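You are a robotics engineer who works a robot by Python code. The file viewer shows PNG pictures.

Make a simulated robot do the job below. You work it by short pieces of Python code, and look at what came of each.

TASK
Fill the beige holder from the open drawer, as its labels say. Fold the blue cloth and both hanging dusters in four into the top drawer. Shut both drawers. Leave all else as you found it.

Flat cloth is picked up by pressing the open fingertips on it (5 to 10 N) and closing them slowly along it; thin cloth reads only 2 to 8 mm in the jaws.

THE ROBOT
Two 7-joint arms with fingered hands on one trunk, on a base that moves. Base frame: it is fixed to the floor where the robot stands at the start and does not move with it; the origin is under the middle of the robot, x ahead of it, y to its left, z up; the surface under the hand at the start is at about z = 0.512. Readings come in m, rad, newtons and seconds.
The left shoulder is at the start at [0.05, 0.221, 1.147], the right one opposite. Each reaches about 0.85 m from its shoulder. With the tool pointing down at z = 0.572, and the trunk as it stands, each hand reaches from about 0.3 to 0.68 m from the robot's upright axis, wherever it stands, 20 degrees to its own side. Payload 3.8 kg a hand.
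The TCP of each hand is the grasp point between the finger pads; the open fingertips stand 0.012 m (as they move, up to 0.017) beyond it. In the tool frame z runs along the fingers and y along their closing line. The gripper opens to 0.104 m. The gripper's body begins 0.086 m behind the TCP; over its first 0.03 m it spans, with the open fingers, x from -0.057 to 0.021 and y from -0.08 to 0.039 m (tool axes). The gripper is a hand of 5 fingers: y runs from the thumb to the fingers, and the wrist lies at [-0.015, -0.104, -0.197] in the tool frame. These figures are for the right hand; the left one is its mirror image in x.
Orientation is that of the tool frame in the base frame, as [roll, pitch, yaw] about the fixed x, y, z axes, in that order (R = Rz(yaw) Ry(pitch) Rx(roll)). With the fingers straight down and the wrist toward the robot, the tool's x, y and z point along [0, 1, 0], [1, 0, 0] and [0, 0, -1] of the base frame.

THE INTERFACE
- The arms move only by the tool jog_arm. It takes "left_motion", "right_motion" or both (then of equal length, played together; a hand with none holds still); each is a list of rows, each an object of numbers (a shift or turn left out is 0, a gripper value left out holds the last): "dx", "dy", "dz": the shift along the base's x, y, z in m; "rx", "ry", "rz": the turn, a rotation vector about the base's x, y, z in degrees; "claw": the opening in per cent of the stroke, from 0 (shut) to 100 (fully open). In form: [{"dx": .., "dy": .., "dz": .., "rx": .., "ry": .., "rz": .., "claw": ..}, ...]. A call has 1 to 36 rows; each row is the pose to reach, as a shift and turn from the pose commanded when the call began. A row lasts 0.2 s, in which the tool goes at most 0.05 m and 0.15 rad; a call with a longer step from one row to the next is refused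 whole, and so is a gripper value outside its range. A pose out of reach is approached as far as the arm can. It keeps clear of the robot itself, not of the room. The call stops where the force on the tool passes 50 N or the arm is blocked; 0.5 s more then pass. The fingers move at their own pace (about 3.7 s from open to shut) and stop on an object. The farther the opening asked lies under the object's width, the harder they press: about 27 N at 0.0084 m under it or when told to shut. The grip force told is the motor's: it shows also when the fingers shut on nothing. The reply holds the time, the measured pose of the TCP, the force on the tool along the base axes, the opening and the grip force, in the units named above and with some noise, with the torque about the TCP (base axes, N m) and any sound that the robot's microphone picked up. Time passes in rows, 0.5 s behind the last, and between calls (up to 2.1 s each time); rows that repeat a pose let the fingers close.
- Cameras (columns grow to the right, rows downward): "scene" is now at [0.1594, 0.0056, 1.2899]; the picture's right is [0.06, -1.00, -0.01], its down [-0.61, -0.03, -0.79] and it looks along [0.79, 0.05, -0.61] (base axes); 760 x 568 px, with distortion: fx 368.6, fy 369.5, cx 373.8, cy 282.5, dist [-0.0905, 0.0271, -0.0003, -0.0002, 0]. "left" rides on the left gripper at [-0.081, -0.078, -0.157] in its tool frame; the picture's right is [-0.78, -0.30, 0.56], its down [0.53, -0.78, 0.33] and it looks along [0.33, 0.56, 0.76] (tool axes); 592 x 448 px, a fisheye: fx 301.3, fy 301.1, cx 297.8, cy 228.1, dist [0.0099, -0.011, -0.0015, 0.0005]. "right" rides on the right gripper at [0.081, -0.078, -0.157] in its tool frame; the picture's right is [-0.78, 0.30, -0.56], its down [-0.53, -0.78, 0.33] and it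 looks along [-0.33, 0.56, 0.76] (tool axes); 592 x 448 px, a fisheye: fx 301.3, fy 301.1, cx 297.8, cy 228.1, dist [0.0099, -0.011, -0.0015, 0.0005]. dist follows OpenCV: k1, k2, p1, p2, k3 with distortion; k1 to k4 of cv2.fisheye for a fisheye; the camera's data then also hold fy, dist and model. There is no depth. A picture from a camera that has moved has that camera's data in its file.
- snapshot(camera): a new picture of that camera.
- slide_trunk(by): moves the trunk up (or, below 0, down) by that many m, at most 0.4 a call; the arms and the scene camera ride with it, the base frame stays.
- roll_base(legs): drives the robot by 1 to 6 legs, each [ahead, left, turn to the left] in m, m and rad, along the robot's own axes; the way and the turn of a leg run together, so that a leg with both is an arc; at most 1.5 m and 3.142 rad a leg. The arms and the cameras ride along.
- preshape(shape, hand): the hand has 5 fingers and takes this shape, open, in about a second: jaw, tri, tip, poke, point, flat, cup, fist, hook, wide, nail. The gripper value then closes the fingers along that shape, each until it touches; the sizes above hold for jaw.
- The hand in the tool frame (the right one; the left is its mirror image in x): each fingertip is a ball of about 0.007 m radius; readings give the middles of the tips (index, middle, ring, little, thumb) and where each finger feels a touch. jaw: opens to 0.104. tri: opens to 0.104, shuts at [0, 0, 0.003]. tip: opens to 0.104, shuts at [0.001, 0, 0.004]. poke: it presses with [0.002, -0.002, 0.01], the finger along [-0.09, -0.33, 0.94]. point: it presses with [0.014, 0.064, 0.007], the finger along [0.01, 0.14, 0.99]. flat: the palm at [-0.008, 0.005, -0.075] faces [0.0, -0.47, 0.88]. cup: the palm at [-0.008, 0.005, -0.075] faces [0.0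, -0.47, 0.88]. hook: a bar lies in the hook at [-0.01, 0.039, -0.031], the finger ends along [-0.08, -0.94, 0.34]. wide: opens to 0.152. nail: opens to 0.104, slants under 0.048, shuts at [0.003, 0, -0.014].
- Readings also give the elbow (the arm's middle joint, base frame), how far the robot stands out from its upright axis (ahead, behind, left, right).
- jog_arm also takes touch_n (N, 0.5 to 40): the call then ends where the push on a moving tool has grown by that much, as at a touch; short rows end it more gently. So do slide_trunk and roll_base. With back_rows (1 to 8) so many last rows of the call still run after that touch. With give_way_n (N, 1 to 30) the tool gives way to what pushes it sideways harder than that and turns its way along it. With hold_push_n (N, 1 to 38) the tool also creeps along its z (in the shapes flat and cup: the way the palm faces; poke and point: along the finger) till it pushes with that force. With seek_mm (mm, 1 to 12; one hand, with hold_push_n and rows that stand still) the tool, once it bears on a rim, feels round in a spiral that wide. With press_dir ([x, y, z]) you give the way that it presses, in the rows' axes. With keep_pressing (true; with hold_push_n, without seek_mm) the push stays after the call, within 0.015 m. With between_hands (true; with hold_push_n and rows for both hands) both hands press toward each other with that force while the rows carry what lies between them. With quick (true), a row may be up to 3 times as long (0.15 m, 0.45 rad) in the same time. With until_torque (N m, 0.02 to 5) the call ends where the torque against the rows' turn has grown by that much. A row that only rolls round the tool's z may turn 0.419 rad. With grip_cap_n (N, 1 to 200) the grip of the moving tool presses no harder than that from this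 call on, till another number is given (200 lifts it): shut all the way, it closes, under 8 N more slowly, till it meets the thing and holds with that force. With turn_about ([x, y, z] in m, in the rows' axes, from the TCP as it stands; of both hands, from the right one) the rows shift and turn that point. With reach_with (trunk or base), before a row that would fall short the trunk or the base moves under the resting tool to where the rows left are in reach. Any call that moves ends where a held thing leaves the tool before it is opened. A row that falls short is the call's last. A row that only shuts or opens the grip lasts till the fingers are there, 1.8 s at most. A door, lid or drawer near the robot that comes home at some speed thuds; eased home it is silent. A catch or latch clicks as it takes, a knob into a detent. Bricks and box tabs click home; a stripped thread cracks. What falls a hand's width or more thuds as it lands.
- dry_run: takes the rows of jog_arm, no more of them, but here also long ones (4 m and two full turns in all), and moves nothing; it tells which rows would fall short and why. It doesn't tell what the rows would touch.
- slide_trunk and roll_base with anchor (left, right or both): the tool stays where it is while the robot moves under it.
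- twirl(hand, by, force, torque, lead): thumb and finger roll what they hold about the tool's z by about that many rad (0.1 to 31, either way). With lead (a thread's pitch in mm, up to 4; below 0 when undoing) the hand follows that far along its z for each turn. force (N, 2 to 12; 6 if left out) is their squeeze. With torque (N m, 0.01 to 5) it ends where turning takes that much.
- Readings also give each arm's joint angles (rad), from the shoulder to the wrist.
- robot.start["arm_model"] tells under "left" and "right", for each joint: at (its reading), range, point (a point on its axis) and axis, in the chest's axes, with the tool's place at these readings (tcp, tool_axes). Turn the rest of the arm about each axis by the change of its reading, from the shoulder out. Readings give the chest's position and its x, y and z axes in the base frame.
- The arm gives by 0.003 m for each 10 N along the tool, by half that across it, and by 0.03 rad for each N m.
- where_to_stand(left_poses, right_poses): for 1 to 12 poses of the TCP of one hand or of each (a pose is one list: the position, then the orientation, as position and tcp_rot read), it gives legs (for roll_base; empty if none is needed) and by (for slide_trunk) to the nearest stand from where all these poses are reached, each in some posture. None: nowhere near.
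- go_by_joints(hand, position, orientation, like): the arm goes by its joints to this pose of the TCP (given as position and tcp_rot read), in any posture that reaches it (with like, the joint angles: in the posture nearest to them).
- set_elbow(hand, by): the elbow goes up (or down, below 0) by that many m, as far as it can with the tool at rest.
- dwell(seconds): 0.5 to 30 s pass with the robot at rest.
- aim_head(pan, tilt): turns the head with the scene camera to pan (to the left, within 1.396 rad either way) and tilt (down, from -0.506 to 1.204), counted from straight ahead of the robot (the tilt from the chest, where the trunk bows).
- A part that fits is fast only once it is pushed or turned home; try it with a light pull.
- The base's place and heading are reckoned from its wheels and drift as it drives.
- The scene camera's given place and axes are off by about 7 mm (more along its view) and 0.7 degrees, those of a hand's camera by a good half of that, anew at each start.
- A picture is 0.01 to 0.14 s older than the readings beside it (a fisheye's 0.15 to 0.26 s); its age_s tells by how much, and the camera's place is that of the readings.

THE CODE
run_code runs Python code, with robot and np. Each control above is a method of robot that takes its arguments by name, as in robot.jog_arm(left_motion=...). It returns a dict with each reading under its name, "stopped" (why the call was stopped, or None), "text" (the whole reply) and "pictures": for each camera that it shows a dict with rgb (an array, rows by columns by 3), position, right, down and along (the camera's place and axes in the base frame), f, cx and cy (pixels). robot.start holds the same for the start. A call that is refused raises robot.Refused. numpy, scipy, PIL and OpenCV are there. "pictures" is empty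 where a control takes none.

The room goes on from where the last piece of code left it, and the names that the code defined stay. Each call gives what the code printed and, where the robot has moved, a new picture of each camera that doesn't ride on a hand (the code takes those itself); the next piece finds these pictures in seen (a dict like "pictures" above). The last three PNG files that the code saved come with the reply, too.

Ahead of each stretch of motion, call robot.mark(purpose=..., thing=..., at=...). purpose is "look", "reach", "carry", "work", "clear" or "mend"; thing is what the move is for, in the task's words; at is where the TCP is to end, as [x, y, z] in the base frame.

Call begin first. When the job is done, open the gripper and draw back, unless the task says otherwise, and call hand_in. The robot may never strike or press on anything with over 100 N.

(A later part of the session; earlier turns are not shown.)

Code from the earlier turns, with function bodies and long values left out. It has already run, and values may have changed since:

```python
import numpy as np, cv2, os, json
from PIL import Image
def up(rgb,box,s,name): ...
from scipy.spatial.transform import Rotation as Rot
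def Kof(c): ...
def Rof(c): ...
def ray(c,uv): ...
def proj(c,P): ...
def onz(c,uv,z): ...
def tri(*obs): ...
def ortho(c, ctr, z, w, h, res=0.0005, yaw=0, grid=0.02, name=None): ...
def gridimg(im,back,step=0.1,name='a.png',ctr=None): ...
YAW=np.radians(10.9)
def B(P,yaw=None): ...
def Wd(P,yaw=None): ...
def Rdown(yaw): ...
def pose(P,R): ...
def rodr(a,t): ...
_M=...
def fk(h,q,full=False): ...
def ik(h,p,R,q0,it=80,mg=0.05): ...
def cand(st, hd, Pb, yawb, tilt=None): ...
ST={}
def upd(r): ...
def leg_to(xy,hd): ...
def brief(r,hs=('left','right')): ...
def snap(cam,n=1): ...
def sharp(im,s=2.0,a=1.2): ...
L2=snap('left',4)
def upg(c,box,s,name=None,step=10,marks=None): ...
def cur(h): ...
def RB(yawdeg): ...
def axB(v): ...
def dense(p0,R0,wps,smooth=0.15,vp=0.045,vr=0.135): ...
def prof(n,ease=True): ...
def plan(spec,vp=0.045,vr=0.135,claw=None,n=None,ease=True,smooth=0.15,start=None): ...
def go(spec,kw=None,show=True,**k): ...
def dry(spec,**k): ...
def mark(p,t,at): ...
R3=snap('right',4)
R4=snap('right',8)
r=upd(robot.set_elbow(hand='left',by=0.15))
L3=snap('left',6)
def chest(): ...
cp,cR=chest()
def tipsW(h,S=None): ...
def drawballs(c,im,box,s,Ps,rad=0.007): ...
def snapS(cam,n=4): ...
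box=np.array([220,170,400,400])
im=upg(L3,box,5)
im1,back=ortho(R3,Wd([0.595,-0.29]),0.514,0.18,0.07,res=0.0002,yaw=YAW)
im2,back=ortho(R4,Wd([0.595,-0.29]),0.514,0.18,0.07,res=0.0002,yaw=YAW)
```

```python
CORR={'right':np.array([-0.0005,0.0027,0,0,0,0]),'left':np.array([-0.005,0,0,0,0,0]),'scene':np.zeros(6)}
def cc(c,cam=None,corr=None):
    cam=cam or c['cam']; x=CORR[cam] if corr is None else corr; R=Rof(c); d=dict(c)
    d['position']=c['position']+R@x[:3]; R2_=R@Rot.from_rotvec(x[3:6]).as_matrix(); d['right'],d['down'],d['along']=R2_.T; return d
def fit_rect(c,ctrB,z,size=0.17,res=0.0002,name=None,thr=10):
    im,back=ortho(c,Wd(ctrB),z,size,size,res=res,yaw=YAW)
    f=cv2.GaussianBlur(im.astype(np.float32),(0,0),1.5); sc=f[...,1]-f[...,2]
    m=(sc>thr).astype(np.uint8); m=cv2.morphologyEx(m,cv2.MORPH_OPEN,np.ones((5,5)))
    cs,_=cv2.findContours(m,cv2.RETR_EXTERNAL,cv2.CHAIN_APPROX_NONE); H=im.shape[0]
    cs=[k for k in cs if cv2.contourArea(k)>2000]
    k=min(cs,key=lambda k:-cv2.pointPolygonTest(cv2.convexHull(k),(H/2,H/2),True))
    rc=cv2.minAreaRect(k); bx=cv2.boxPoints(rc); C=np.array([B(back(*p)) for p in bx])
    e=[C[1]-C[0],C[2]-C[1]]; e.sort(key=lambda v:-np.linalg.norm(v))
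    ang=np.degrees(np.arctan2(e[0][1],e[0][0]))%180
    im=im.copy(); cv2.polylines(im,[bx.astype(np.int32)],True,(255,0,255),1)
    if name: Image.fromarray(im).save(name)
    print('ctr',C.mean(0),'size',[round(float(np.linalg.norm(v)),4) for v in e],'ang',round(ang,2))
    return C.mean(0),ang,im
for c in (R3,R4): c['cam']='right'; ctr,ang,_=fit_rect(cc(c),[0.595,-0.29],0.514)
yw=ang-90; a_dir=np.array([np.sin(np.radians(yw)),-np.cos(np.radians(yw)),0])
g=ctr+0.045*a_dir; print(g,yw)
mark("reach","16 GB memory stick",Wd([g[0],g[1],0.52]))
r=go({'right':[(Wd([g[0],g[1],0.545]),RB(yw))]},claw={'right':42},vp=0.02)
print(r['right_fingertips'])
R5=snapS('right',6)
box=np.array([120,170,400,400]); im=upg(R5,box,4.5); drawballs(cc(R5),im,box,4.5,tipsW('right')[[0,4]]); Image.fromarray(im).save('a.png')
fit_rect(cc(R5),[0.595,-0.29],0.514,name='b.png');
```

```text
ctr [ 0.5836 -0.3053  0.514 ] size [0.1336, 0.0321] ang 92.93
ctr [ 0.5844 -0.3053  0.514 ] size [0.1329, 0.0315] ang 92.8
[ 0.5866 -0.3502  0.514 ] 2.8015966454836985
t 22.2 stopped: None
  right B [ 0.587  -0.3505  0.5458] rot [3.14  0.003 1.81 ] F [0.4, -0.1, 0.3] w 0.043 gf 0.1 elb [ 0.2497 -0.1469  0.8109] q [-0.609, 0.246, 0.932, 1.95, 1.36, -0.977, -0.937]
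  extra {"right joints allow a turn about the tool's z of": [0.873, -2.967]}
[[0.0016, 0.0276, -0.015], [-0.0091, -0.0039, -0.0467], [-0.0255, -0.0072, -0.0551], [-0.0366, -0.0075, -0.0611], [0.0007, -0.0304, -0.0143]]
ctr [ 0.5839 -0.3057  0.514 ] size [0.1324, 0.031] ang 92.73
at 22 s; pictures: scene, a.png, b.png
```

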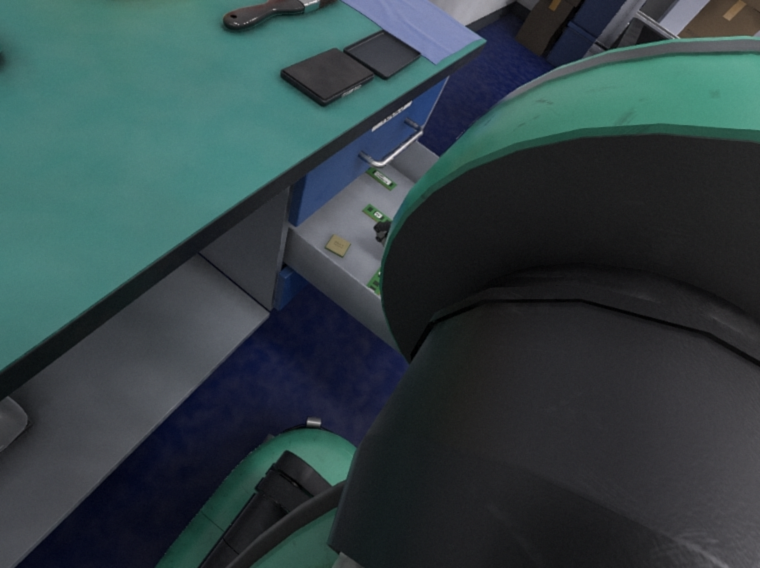

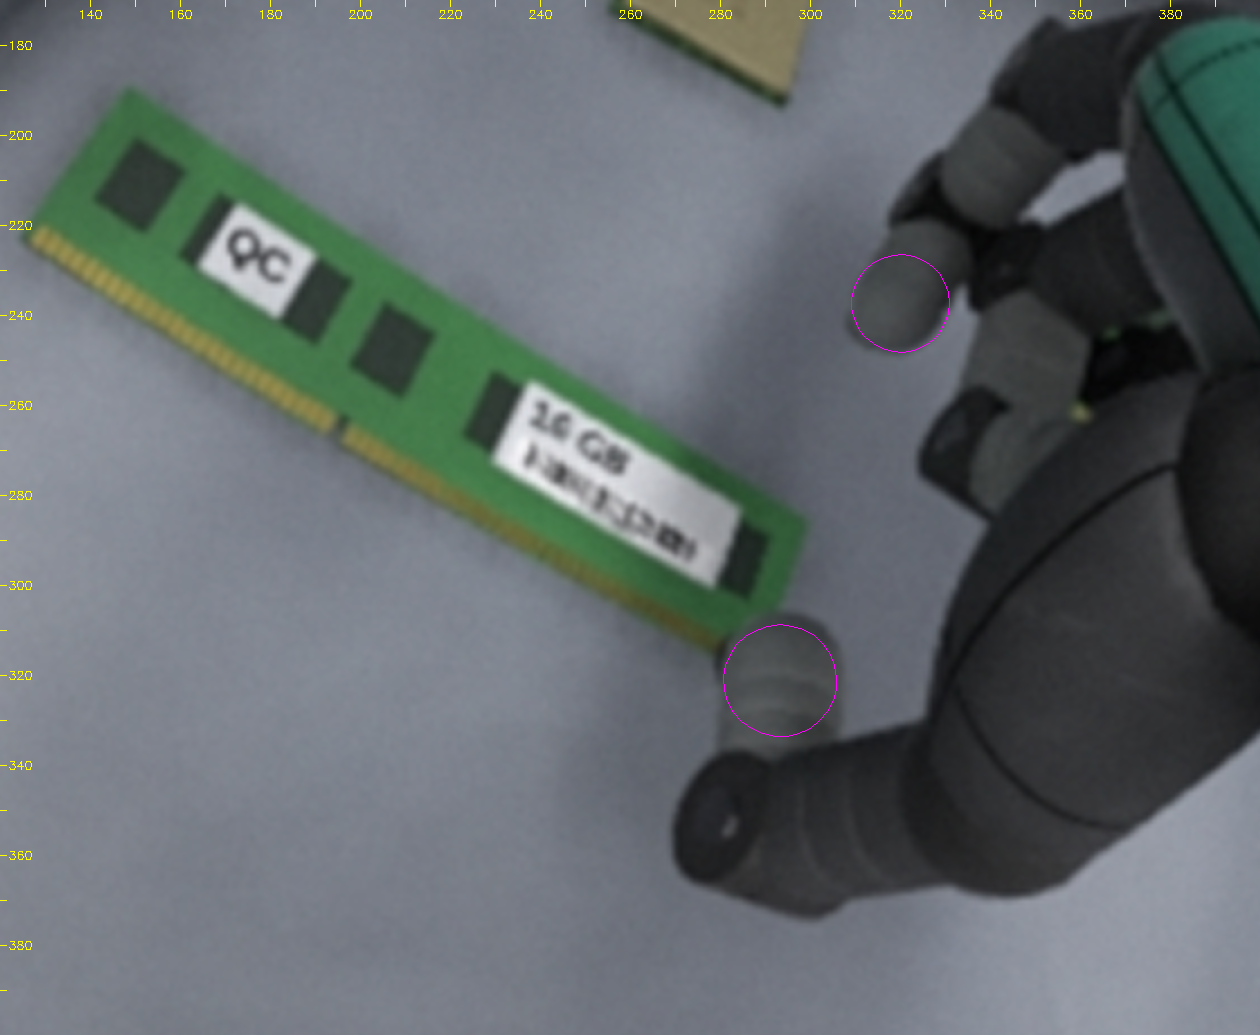

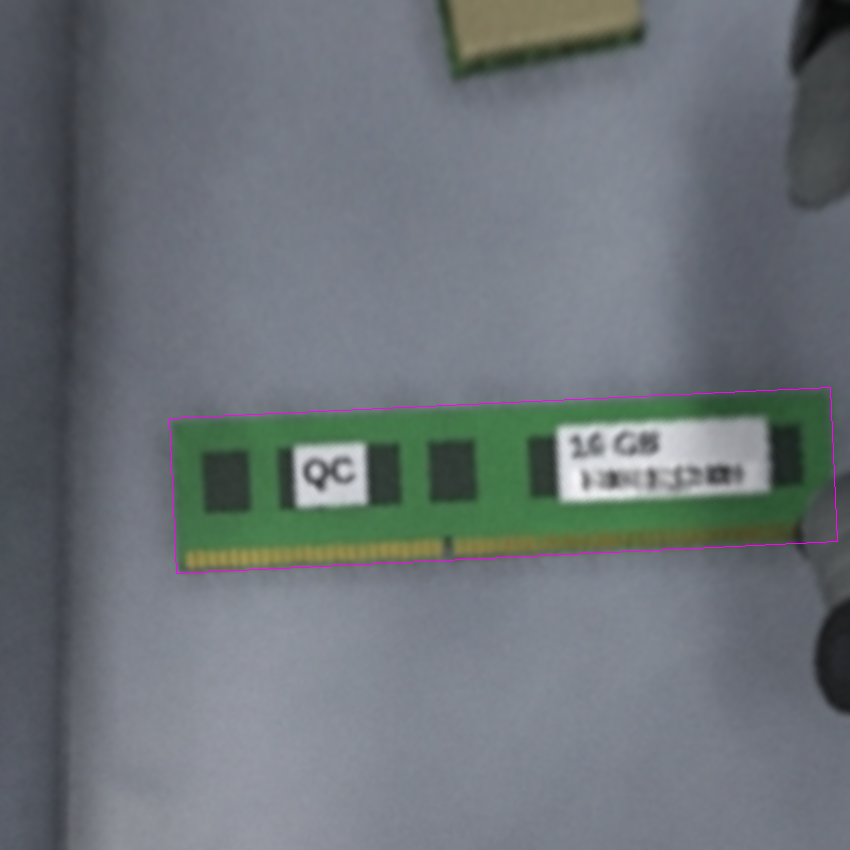

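```python
def still(n,**k): return [dict(dx=0.0,dy=0.0,dz=0.0,**k) for _ in range(n)]
def jog(h,rows,show=True,**kw):
    r=upd(robot.jog_arm(**{h+'_motion':rows},**kw))
    if show: brief(r,(h,))
    return r
r=go({'right':[(Wd([0.5874,-0.3515,0.510]),RB(2.75))]},vp=0.012)
r=jog('right',still(4),hold_push_n=3); print(r['text'][-600:])
r=jog('right',still(6,claw=0),hold_push_n=3,grip_cap_n=5); print(r['right_fingertips'])
R6=snapS('right',3)
upg(R6,(120,150,400,400),4,'a.png');
```

```text
t 23.5 stopped: None
  right B [ 0.5876 -0.3511  0.51  ] rot [-3.138 -0.003  1.812] F [0.4, -0.6, 0.2] w 0.0437 gf 0.1 elb [ 0.2607 -0.148   0.799 ] q [-0.555, 0.255, 0.869, 1.845, 1.349, -0.935, -1.002]
  extra {"right joints allow a turn about the tool's z of": [0.873, -2.967]}
t 24.7 stopped: None
  right B [ 0.5874 -0.3516  0.5051] rot [-3.138 -0.004  1.81 ] F [0.0, -0.4, 0.0] w 0.0437 gf 0.2 elb [ 0.2617 -0.1482  0.7968] q [-0.548, 0.255, 0.862, 1.831, 1.349, -0.93, -1.012]
  extra {'left_mean force': [0.03, 0.0, -0.09], 'right_mean force': [0.07, -0.5, 0.18], "right joints allow a turn about the tool's z of": [0.873, -2.967]}
[0.0009, 0.029, -0.0141], [-0.0091, -0.0039, -0.0467], [-0.0255, -0.0072, -0.0551], [-0.0366, -0.0075, -0.0611], [0.0007, -0.0304, -0.0143]]
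right_joint angles: [-0.548, 0.255, 0.862, 1.831, 1.349, -0.93, -1.012]
right_elbow: [0.285, -0.096, 0.7968]
right joints allow a turn about the tool's z of: [0.873, -2.967]
trunk travel left (down, up): [-0.086, 0.371]
robot x, y, heading: [0.3203, 0.2297, 0.19]
stands out: [0.56, 0.39, 0.51, 0.59]
chest position: [0.3906, 0.2467, 0.9973]
chest axes: [[0.92, 0.1791, -0.3487], [-0.191, 0.9816, 0.0], [0.3423, 0.0666, 0.9372]]
head pan, tilt: [-0.998, 0.85]
t 27.7 stopped: None
  right B [ 0.5873 -0.3512  0.5052] rot [-3.138 -0.002  1.81 ] F [-0.4, -0.2, 3.4] w 0.0237 gf 4.9 elb [ 0.2617 -0.1482  0.7968] q [-0.55, 0.253, 0.862, 1.833, 1.349, -0.93, -1.012]
  extra {'left_mean force': [-0.03, -0.15, -0.2], 'right_mean force': [-0.39, -0.5, 3.14], 'right_touch': [[-0.0023, 0.0141, -0.0077], None, None, None, [-0.0005, -0.0161, -0.0074]], "right joints allow a turn about the tool's z of": [0.873, -2.967]}
[[0.0033, 0.0191, -0.0135], [-0.0085, -0.0029, -0.0571], [-0.0249, -0.0059, -0.0644], [-0.0363, -0.0057, -0.0691], [0.0023, -0.0225, -0.0136]]
at 28 s; pictures: scene, a.png
```

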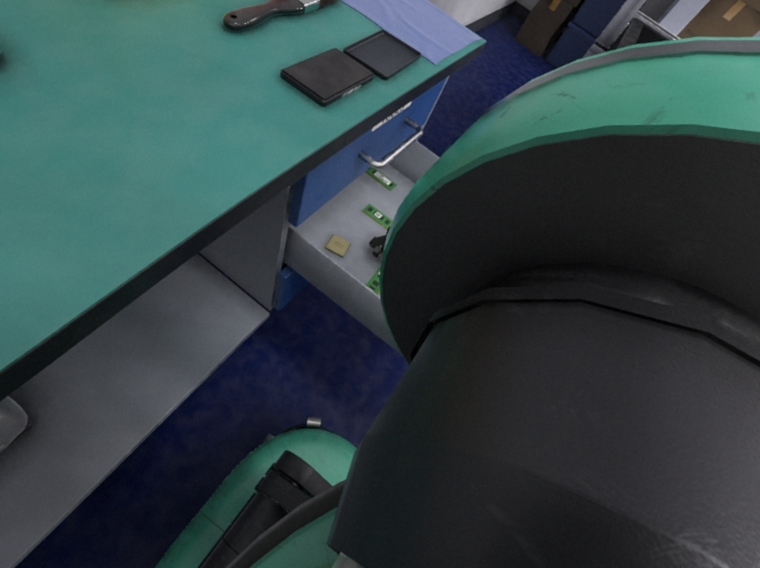

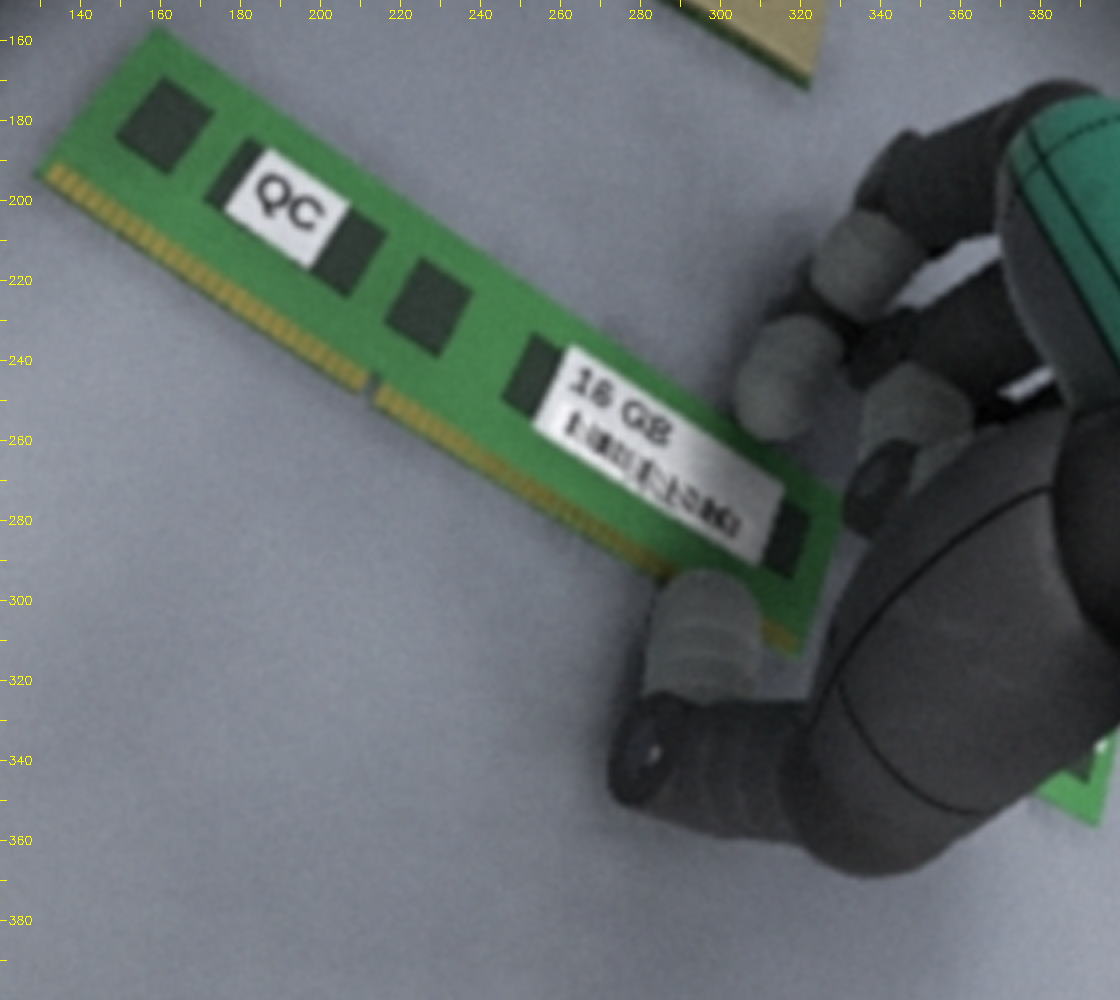

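```python
mark("carry","16 GB memory stick",Wd([0.587,-0.351,0.535]))
r=jog('right',[dict(dz=0.008*i) for i in range(1,4)]); print(r['right_fingertips'])
R7=snapS('right',3)
upg(R7,(100,150,400,400),4,'a.png');
```

```text
t 28.8 stopped: stopped in row 3 (right hand): the held thing left the tool; the commanded pose is now the measured one
  right B [ 0.5869 -0.3518  0.5288] rot [-3.138 -0.004  1.81 ] F [0.0, -0.6, 0.0] w 0.0146 gf 0.0 elb [ 0.2553 -0.1492  0.8061] q [-0.585, 0.255, 0.902, 1.897, 1.358, -0.96, -0.965]
  extra {"right joints allow a turn about the tool's z of": [0.873, -2.967], 'stopped in row 3 (right hand)': 'the held thing left the tool; the commanded pose is now the measured one'}
[[0.0036, 0.0113, -0.013], [-0.0088, -0.004, -0.05], [-0.0255, -0.0071, -0.0567], [-0.0368, -0.0082, -0.0635], [0.003, -0.0159, -0.0149]]
at 29 s; pictures: scene, a.png
```

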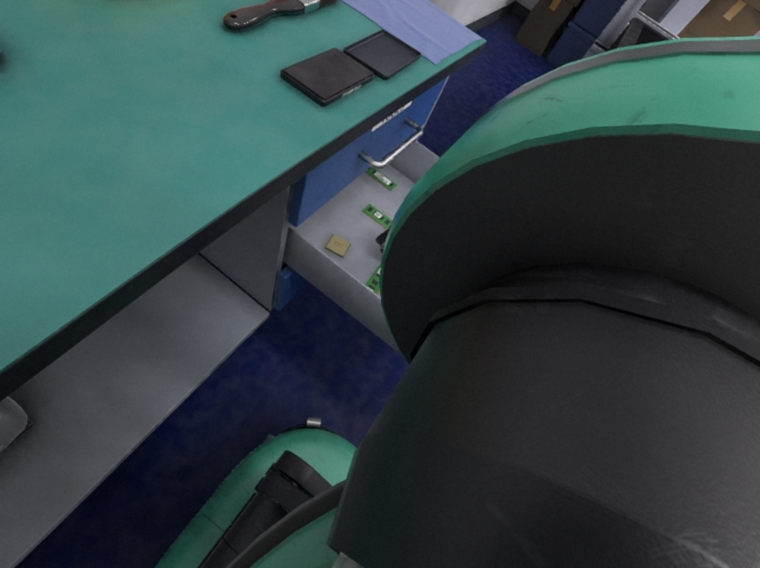

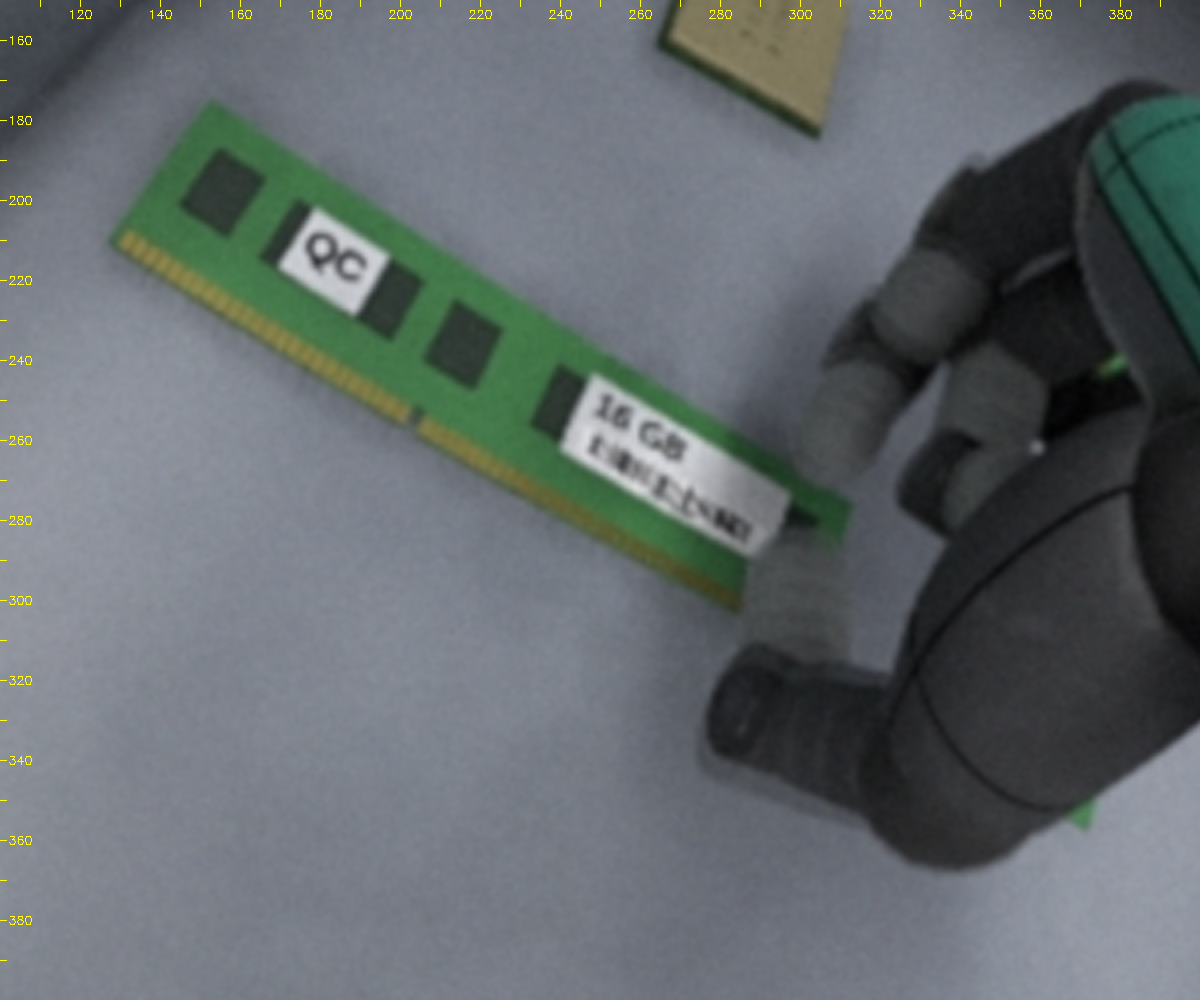

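```python
ctr,ang,_=fit_rect(cc(R7),[0.585,-0.305],0.5127,name='b.png')
mark("mend","16 GB memory stick",Wd([0.587,-0.348,0.505]))
p,R=cur('right'); tg=Wd([0.5872,-0.3485,0.508])
rows=[dict(dx=0.0,dy=0.0,dz=0.0,claw=40)]+plan({'right':[(tg,RB(2.75))]},vp=0.008,claw={'right':40})['right_motion']
r=jog('right',rows)
r=jog('right',still(10),hold_push_n=3); print(r['right_fingertips'])
R8=snapS('right',3)
upg(R8,(220,170,380,380),5,'a.png');
```

```text
ctr [ 0.5872 -0.3058  0.5127] size [0.1327, 0.0309] ang 93.62
t 31.2 stopped: None
  right B [ 0.587  -0.3482  0.5085] rot [3.141 0.003 1.81 ] F [0.0, -0.4, 0.3] w 0.0412 gf 0.0 elb [ 0.2593 -0.1445  0.7993] q [-0.559, 0.241, 0.864, 1.855, 1.344, -0.923, -1.007]
  extra {"right joints allow a turn about the tool's z of": [0.698, -2.967]}
t 33.4 stopped: None
  right B [ 0.5876 -0.3482  0.5036] rot [3.14  0.004 1.812] F [-0.6, 0.0, 2.9] w 0.0413 gf 0.0 elb [ 0.2613 -0.1449  0.7972] q [-0.55, 0.243, 0.855, 1.84, 1.344, -0.916, -1.019]
  extra {'left_mean force': [-0.1, -0.05, 0.06], 'right_mean force': [-0.06, -0.11, 1.4], 'right_touch': [[0.0055, 0.0238, -0.0079], None, None, None, None], "right joints allow a turn about the tool's z of": [0.698, -2.967]}
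[[0.0011, 0.0271, -0.0142], [-0.0086, -0.0042, -0.0467], [-0.0245, -0.0075, -0.0547], [-0.0362, -0.0081, -0.0617], [0.0011, -0.0295, -0.0143]]
at 33 s; pictures: scene, b.png, a.png
```

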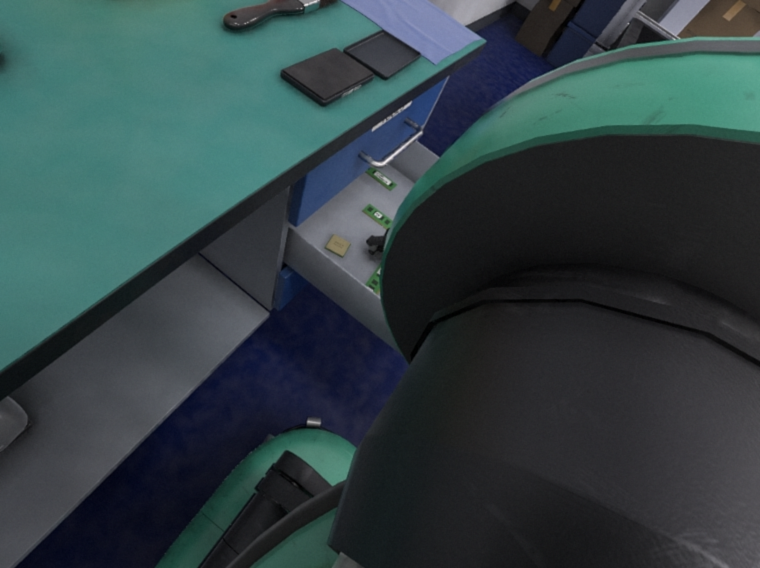

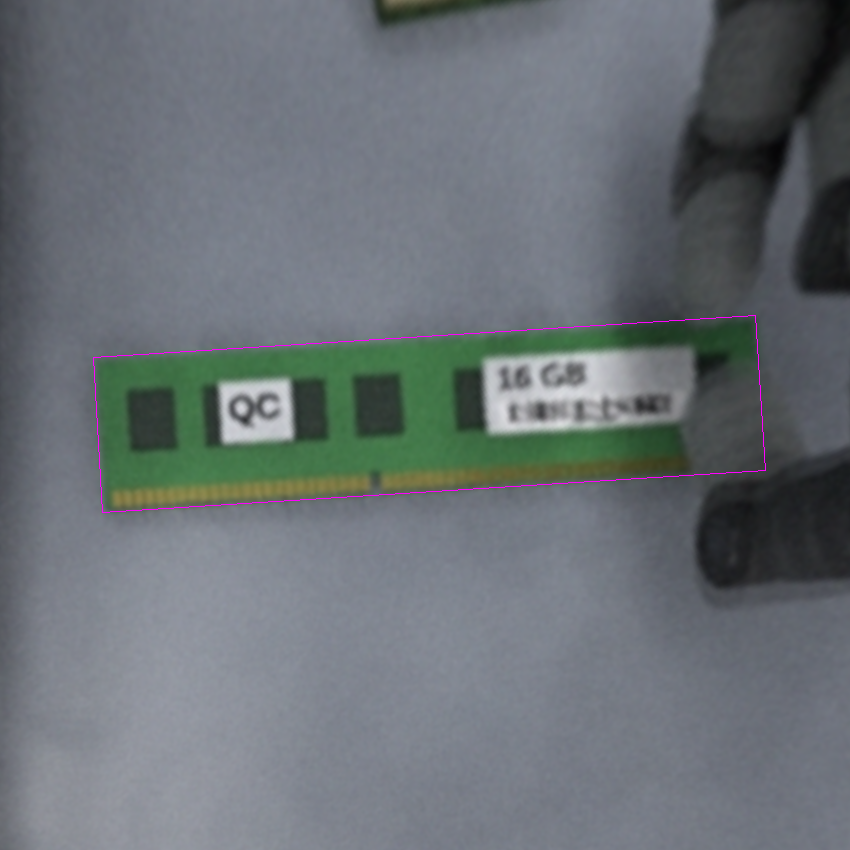

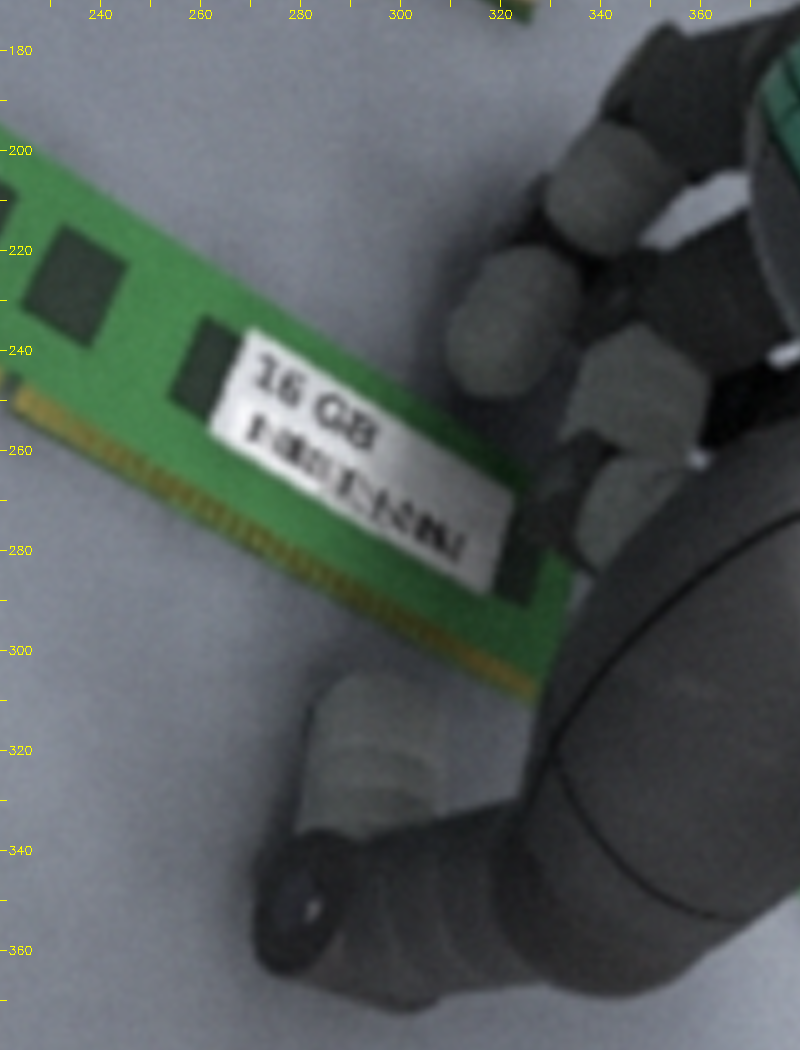

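```python
r=jog('right',still(2,claw=0),hold_push_n=3,grip_cap_n=5); print(r['right_fingertips'],r['right_torque'])
R9=snapS('right',3)
upg(R9,(120,140,380,380),4.5,'a.png');
```

```text
t 35.1 stopped: None
  right B [ 0.5871 -0.349   0.5037] rot [-3.141  0.005  1.81 ] F [-0.5, -0.9, 3.7] w 0.0242 gf 4.8 elb [ 0.2613 -0.1449  0.7972] q [-0.55, 0.244, 0.857, 1.838, 1.344, -0.918, -1.019]
  extra {'left_mean force': [-0.18, -0.07, 0.02], 'right_mean force': [-0.3, -0.49, 3.64], 'right_touch': [[0.0015, 0.0146, -0.0083], None, None, None, [0.0034, -0.016, -0.009]], "right joints allow a turn about the tool's z of": [0.698, -2.967]}
[[0.0027, 0.0185, -0.014], [-0.0098, -0.0031, -0.0525], [-0.0247, -0.0081, -0.0611], [-0.036, -0.0074, -0.0666], [0.0032, -0.0207, -0.0151]] [0.05, 0.0, 0.03]
at 35 s; pictures: scene, a.png
```

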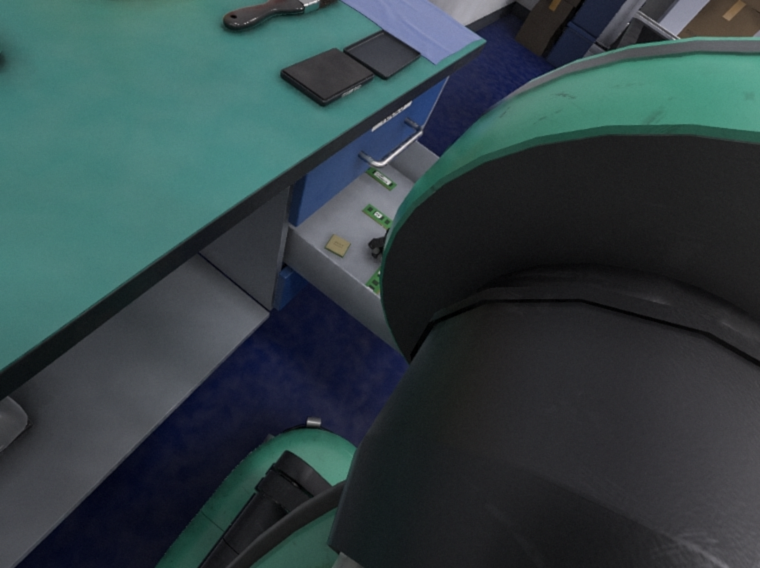

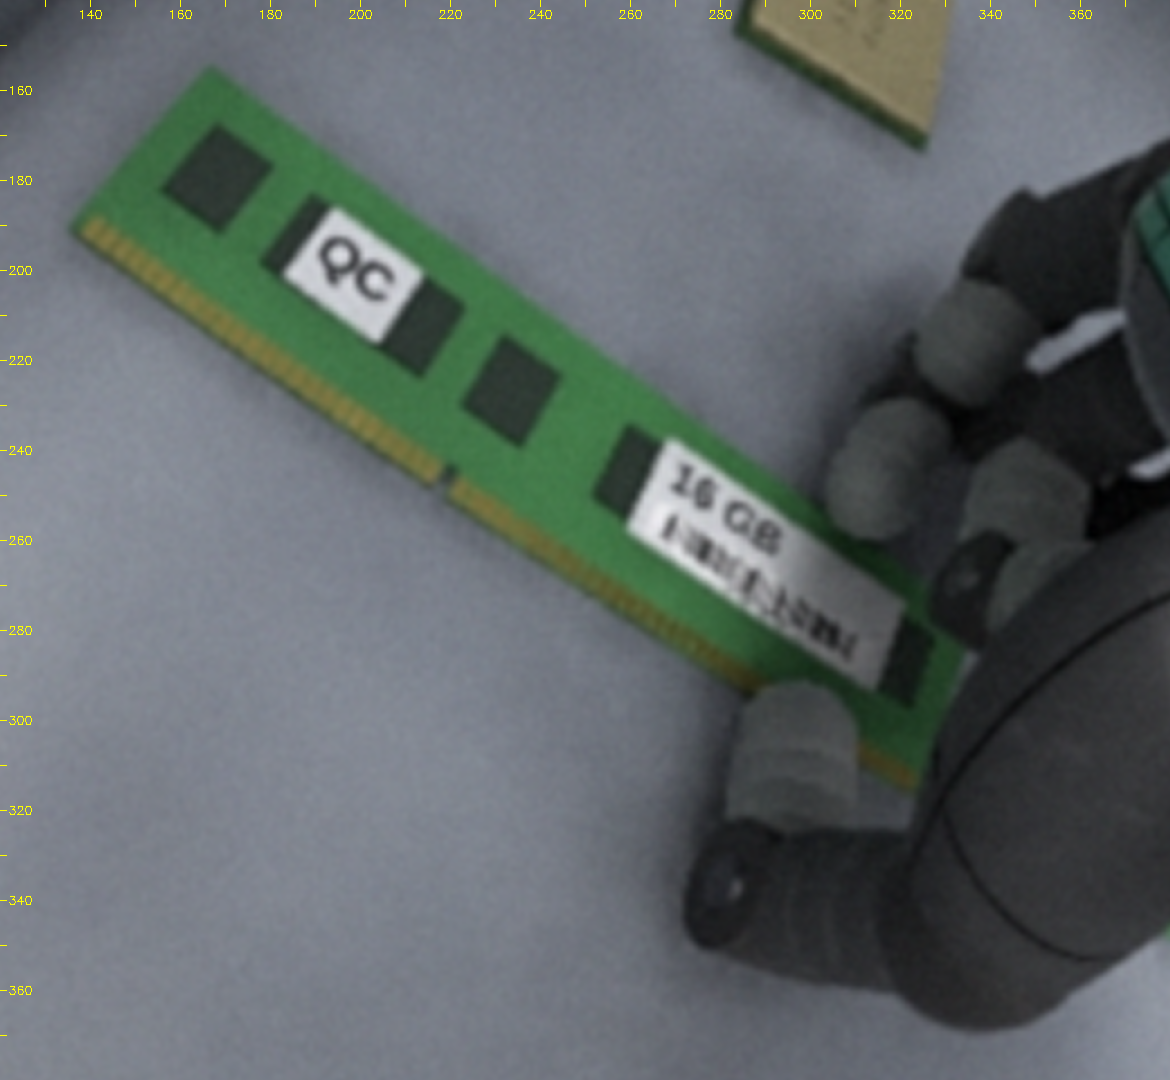

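```python
mark("carry","16 GB memory stick",Wd([0.587,-0.349,0.53]))
r=jog('right',[dict(dz=z) for z in (0.004,0.010,0.018,0.026)]); print(r['right_fingertips'])
R10=snapS('right',3)
upg(R10,(100,140,400,400),4,'a.png');
```

```text
t 36.4 stopped: None
  right B [ 0.5872 -0.3483  0.528 ] rot [-3.141  0.003  1.81 ] F [0.1, -0.5, -0.2] w 0.0235 gf 5.1 elb [ 0.254  -0.1455  0.8059] q [-0.59, 0.243, 0.895, 1.909, 1.349, -0.948, -0.965]
  extra {'right_touch': [[-0.0009, 0.0135, -0.0094], None, None, None, [0.0044, -0.0169, -0.0076]], "right joints allow a turn about the tool's z of": [0.873, -2.967]}
[[0.0024, 0.0193, -0.013], [-0.0088, -0.0023, -0.0559], [-0.0245, -0.0053, -0.0643], [-0.0364, -0.0069, -0.0686], [0.0032, -0.0207, -0.0151]]
at 36 s; pictures: scene, a.png
```

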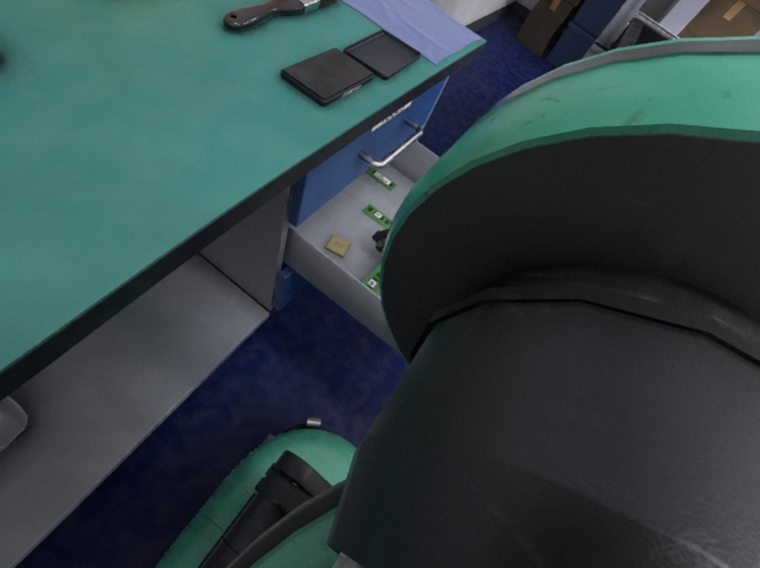

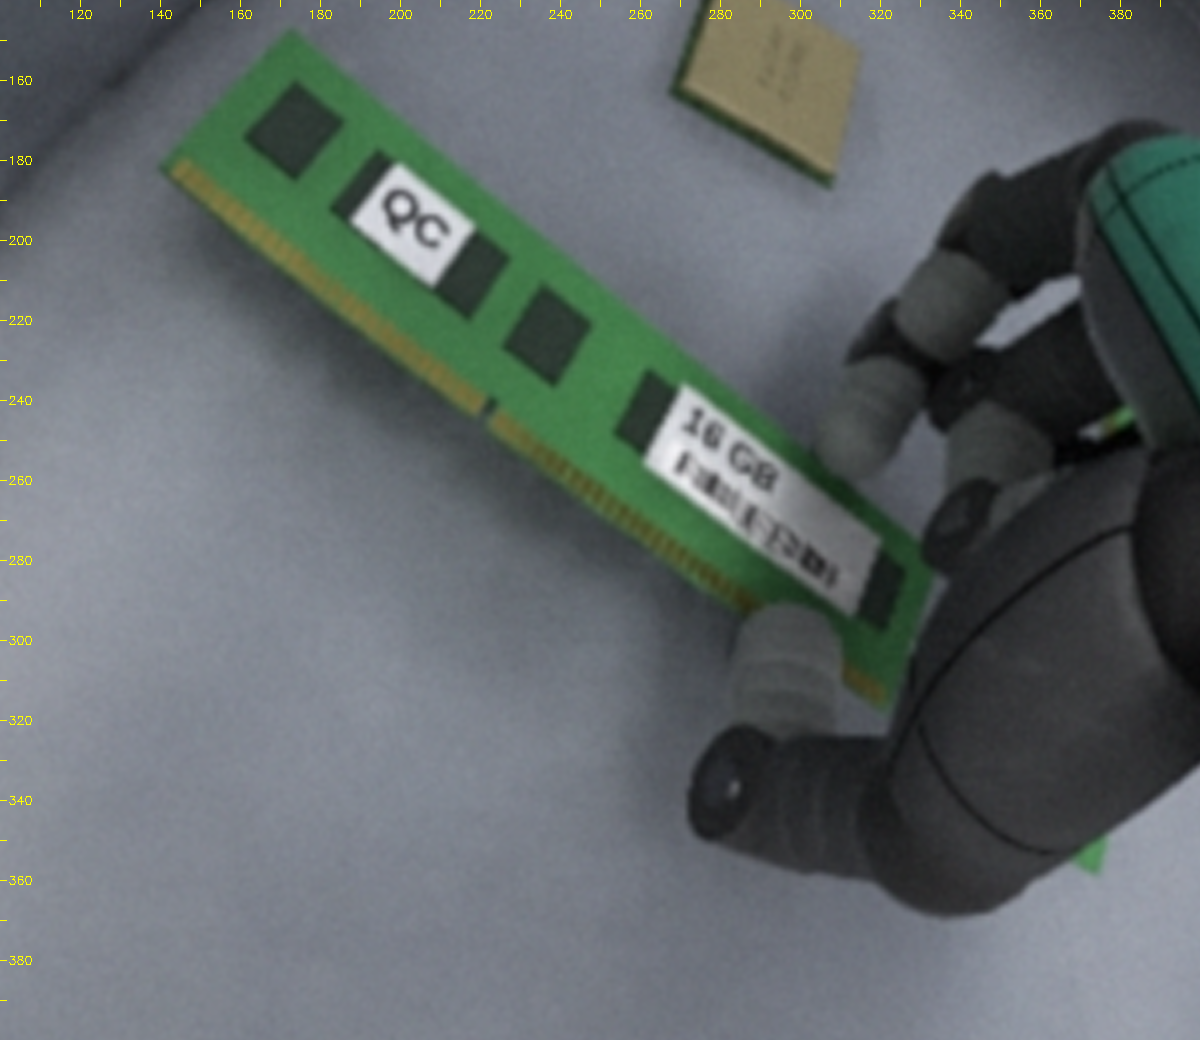

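```python
SL,SW=0.13335,0.030
def rectify(c,P,R,w,h,res):
    W=int(round(w/res));H=int(round(h/res)); u,v=np.meshgrid(np.arange(W),np.arange(H))
    X=np.dstack([(u-(W-1)/2)*res,((H-1)/2-v)*res,np.zeros((H,W))])
    uv=proj(c,P+X@R.as_matrix().T).astype(np.float32)
    return cv2.remap(c['rgb'],uv[...,0],uv[...,1],cv2.INTER_CUBIC)
def stickR(angB):  # label up, a along bench angle
    return Rot.from_euler('z',YAW+np.radians(angB))
RES=0.0002
T4=rectify(cc(R4),Wd([0.5844,-0.3053,0.5135]),stickR(-87.2),0.15,0.046,RES)
T5=rectify(cc(R5),Wd([0.5839,-0.3057,0.5135])+0,stickR(-87.27),0.15,0.046,RES)
c5=cc(R5); ctr5,ang5,_=fit_rect(c5,[0.595,-0.29],0.5127)
T5=rectify(c5,Wd(ctr5),stickR(ang5-180),0.15,0.046,RES)
Image.fromarray(cv2.resize(T5,None,fx=2,fy=2,interpolation=cv2.INTER_CUBIC)).save('a.png')
R11=snapS('right',3); print(np.abs(R11['rgb'].astype(int)-R10['rgb'])[140:320,130:330].mean())
print(T5.shape)
```

```text
ctr [ 0.5845 -0.306   0.5127] size [0.1334, 0.0312] ang 92.79
2.0547314814814817
(230, 750, 3)
at 36 s; pictures: a.png
```

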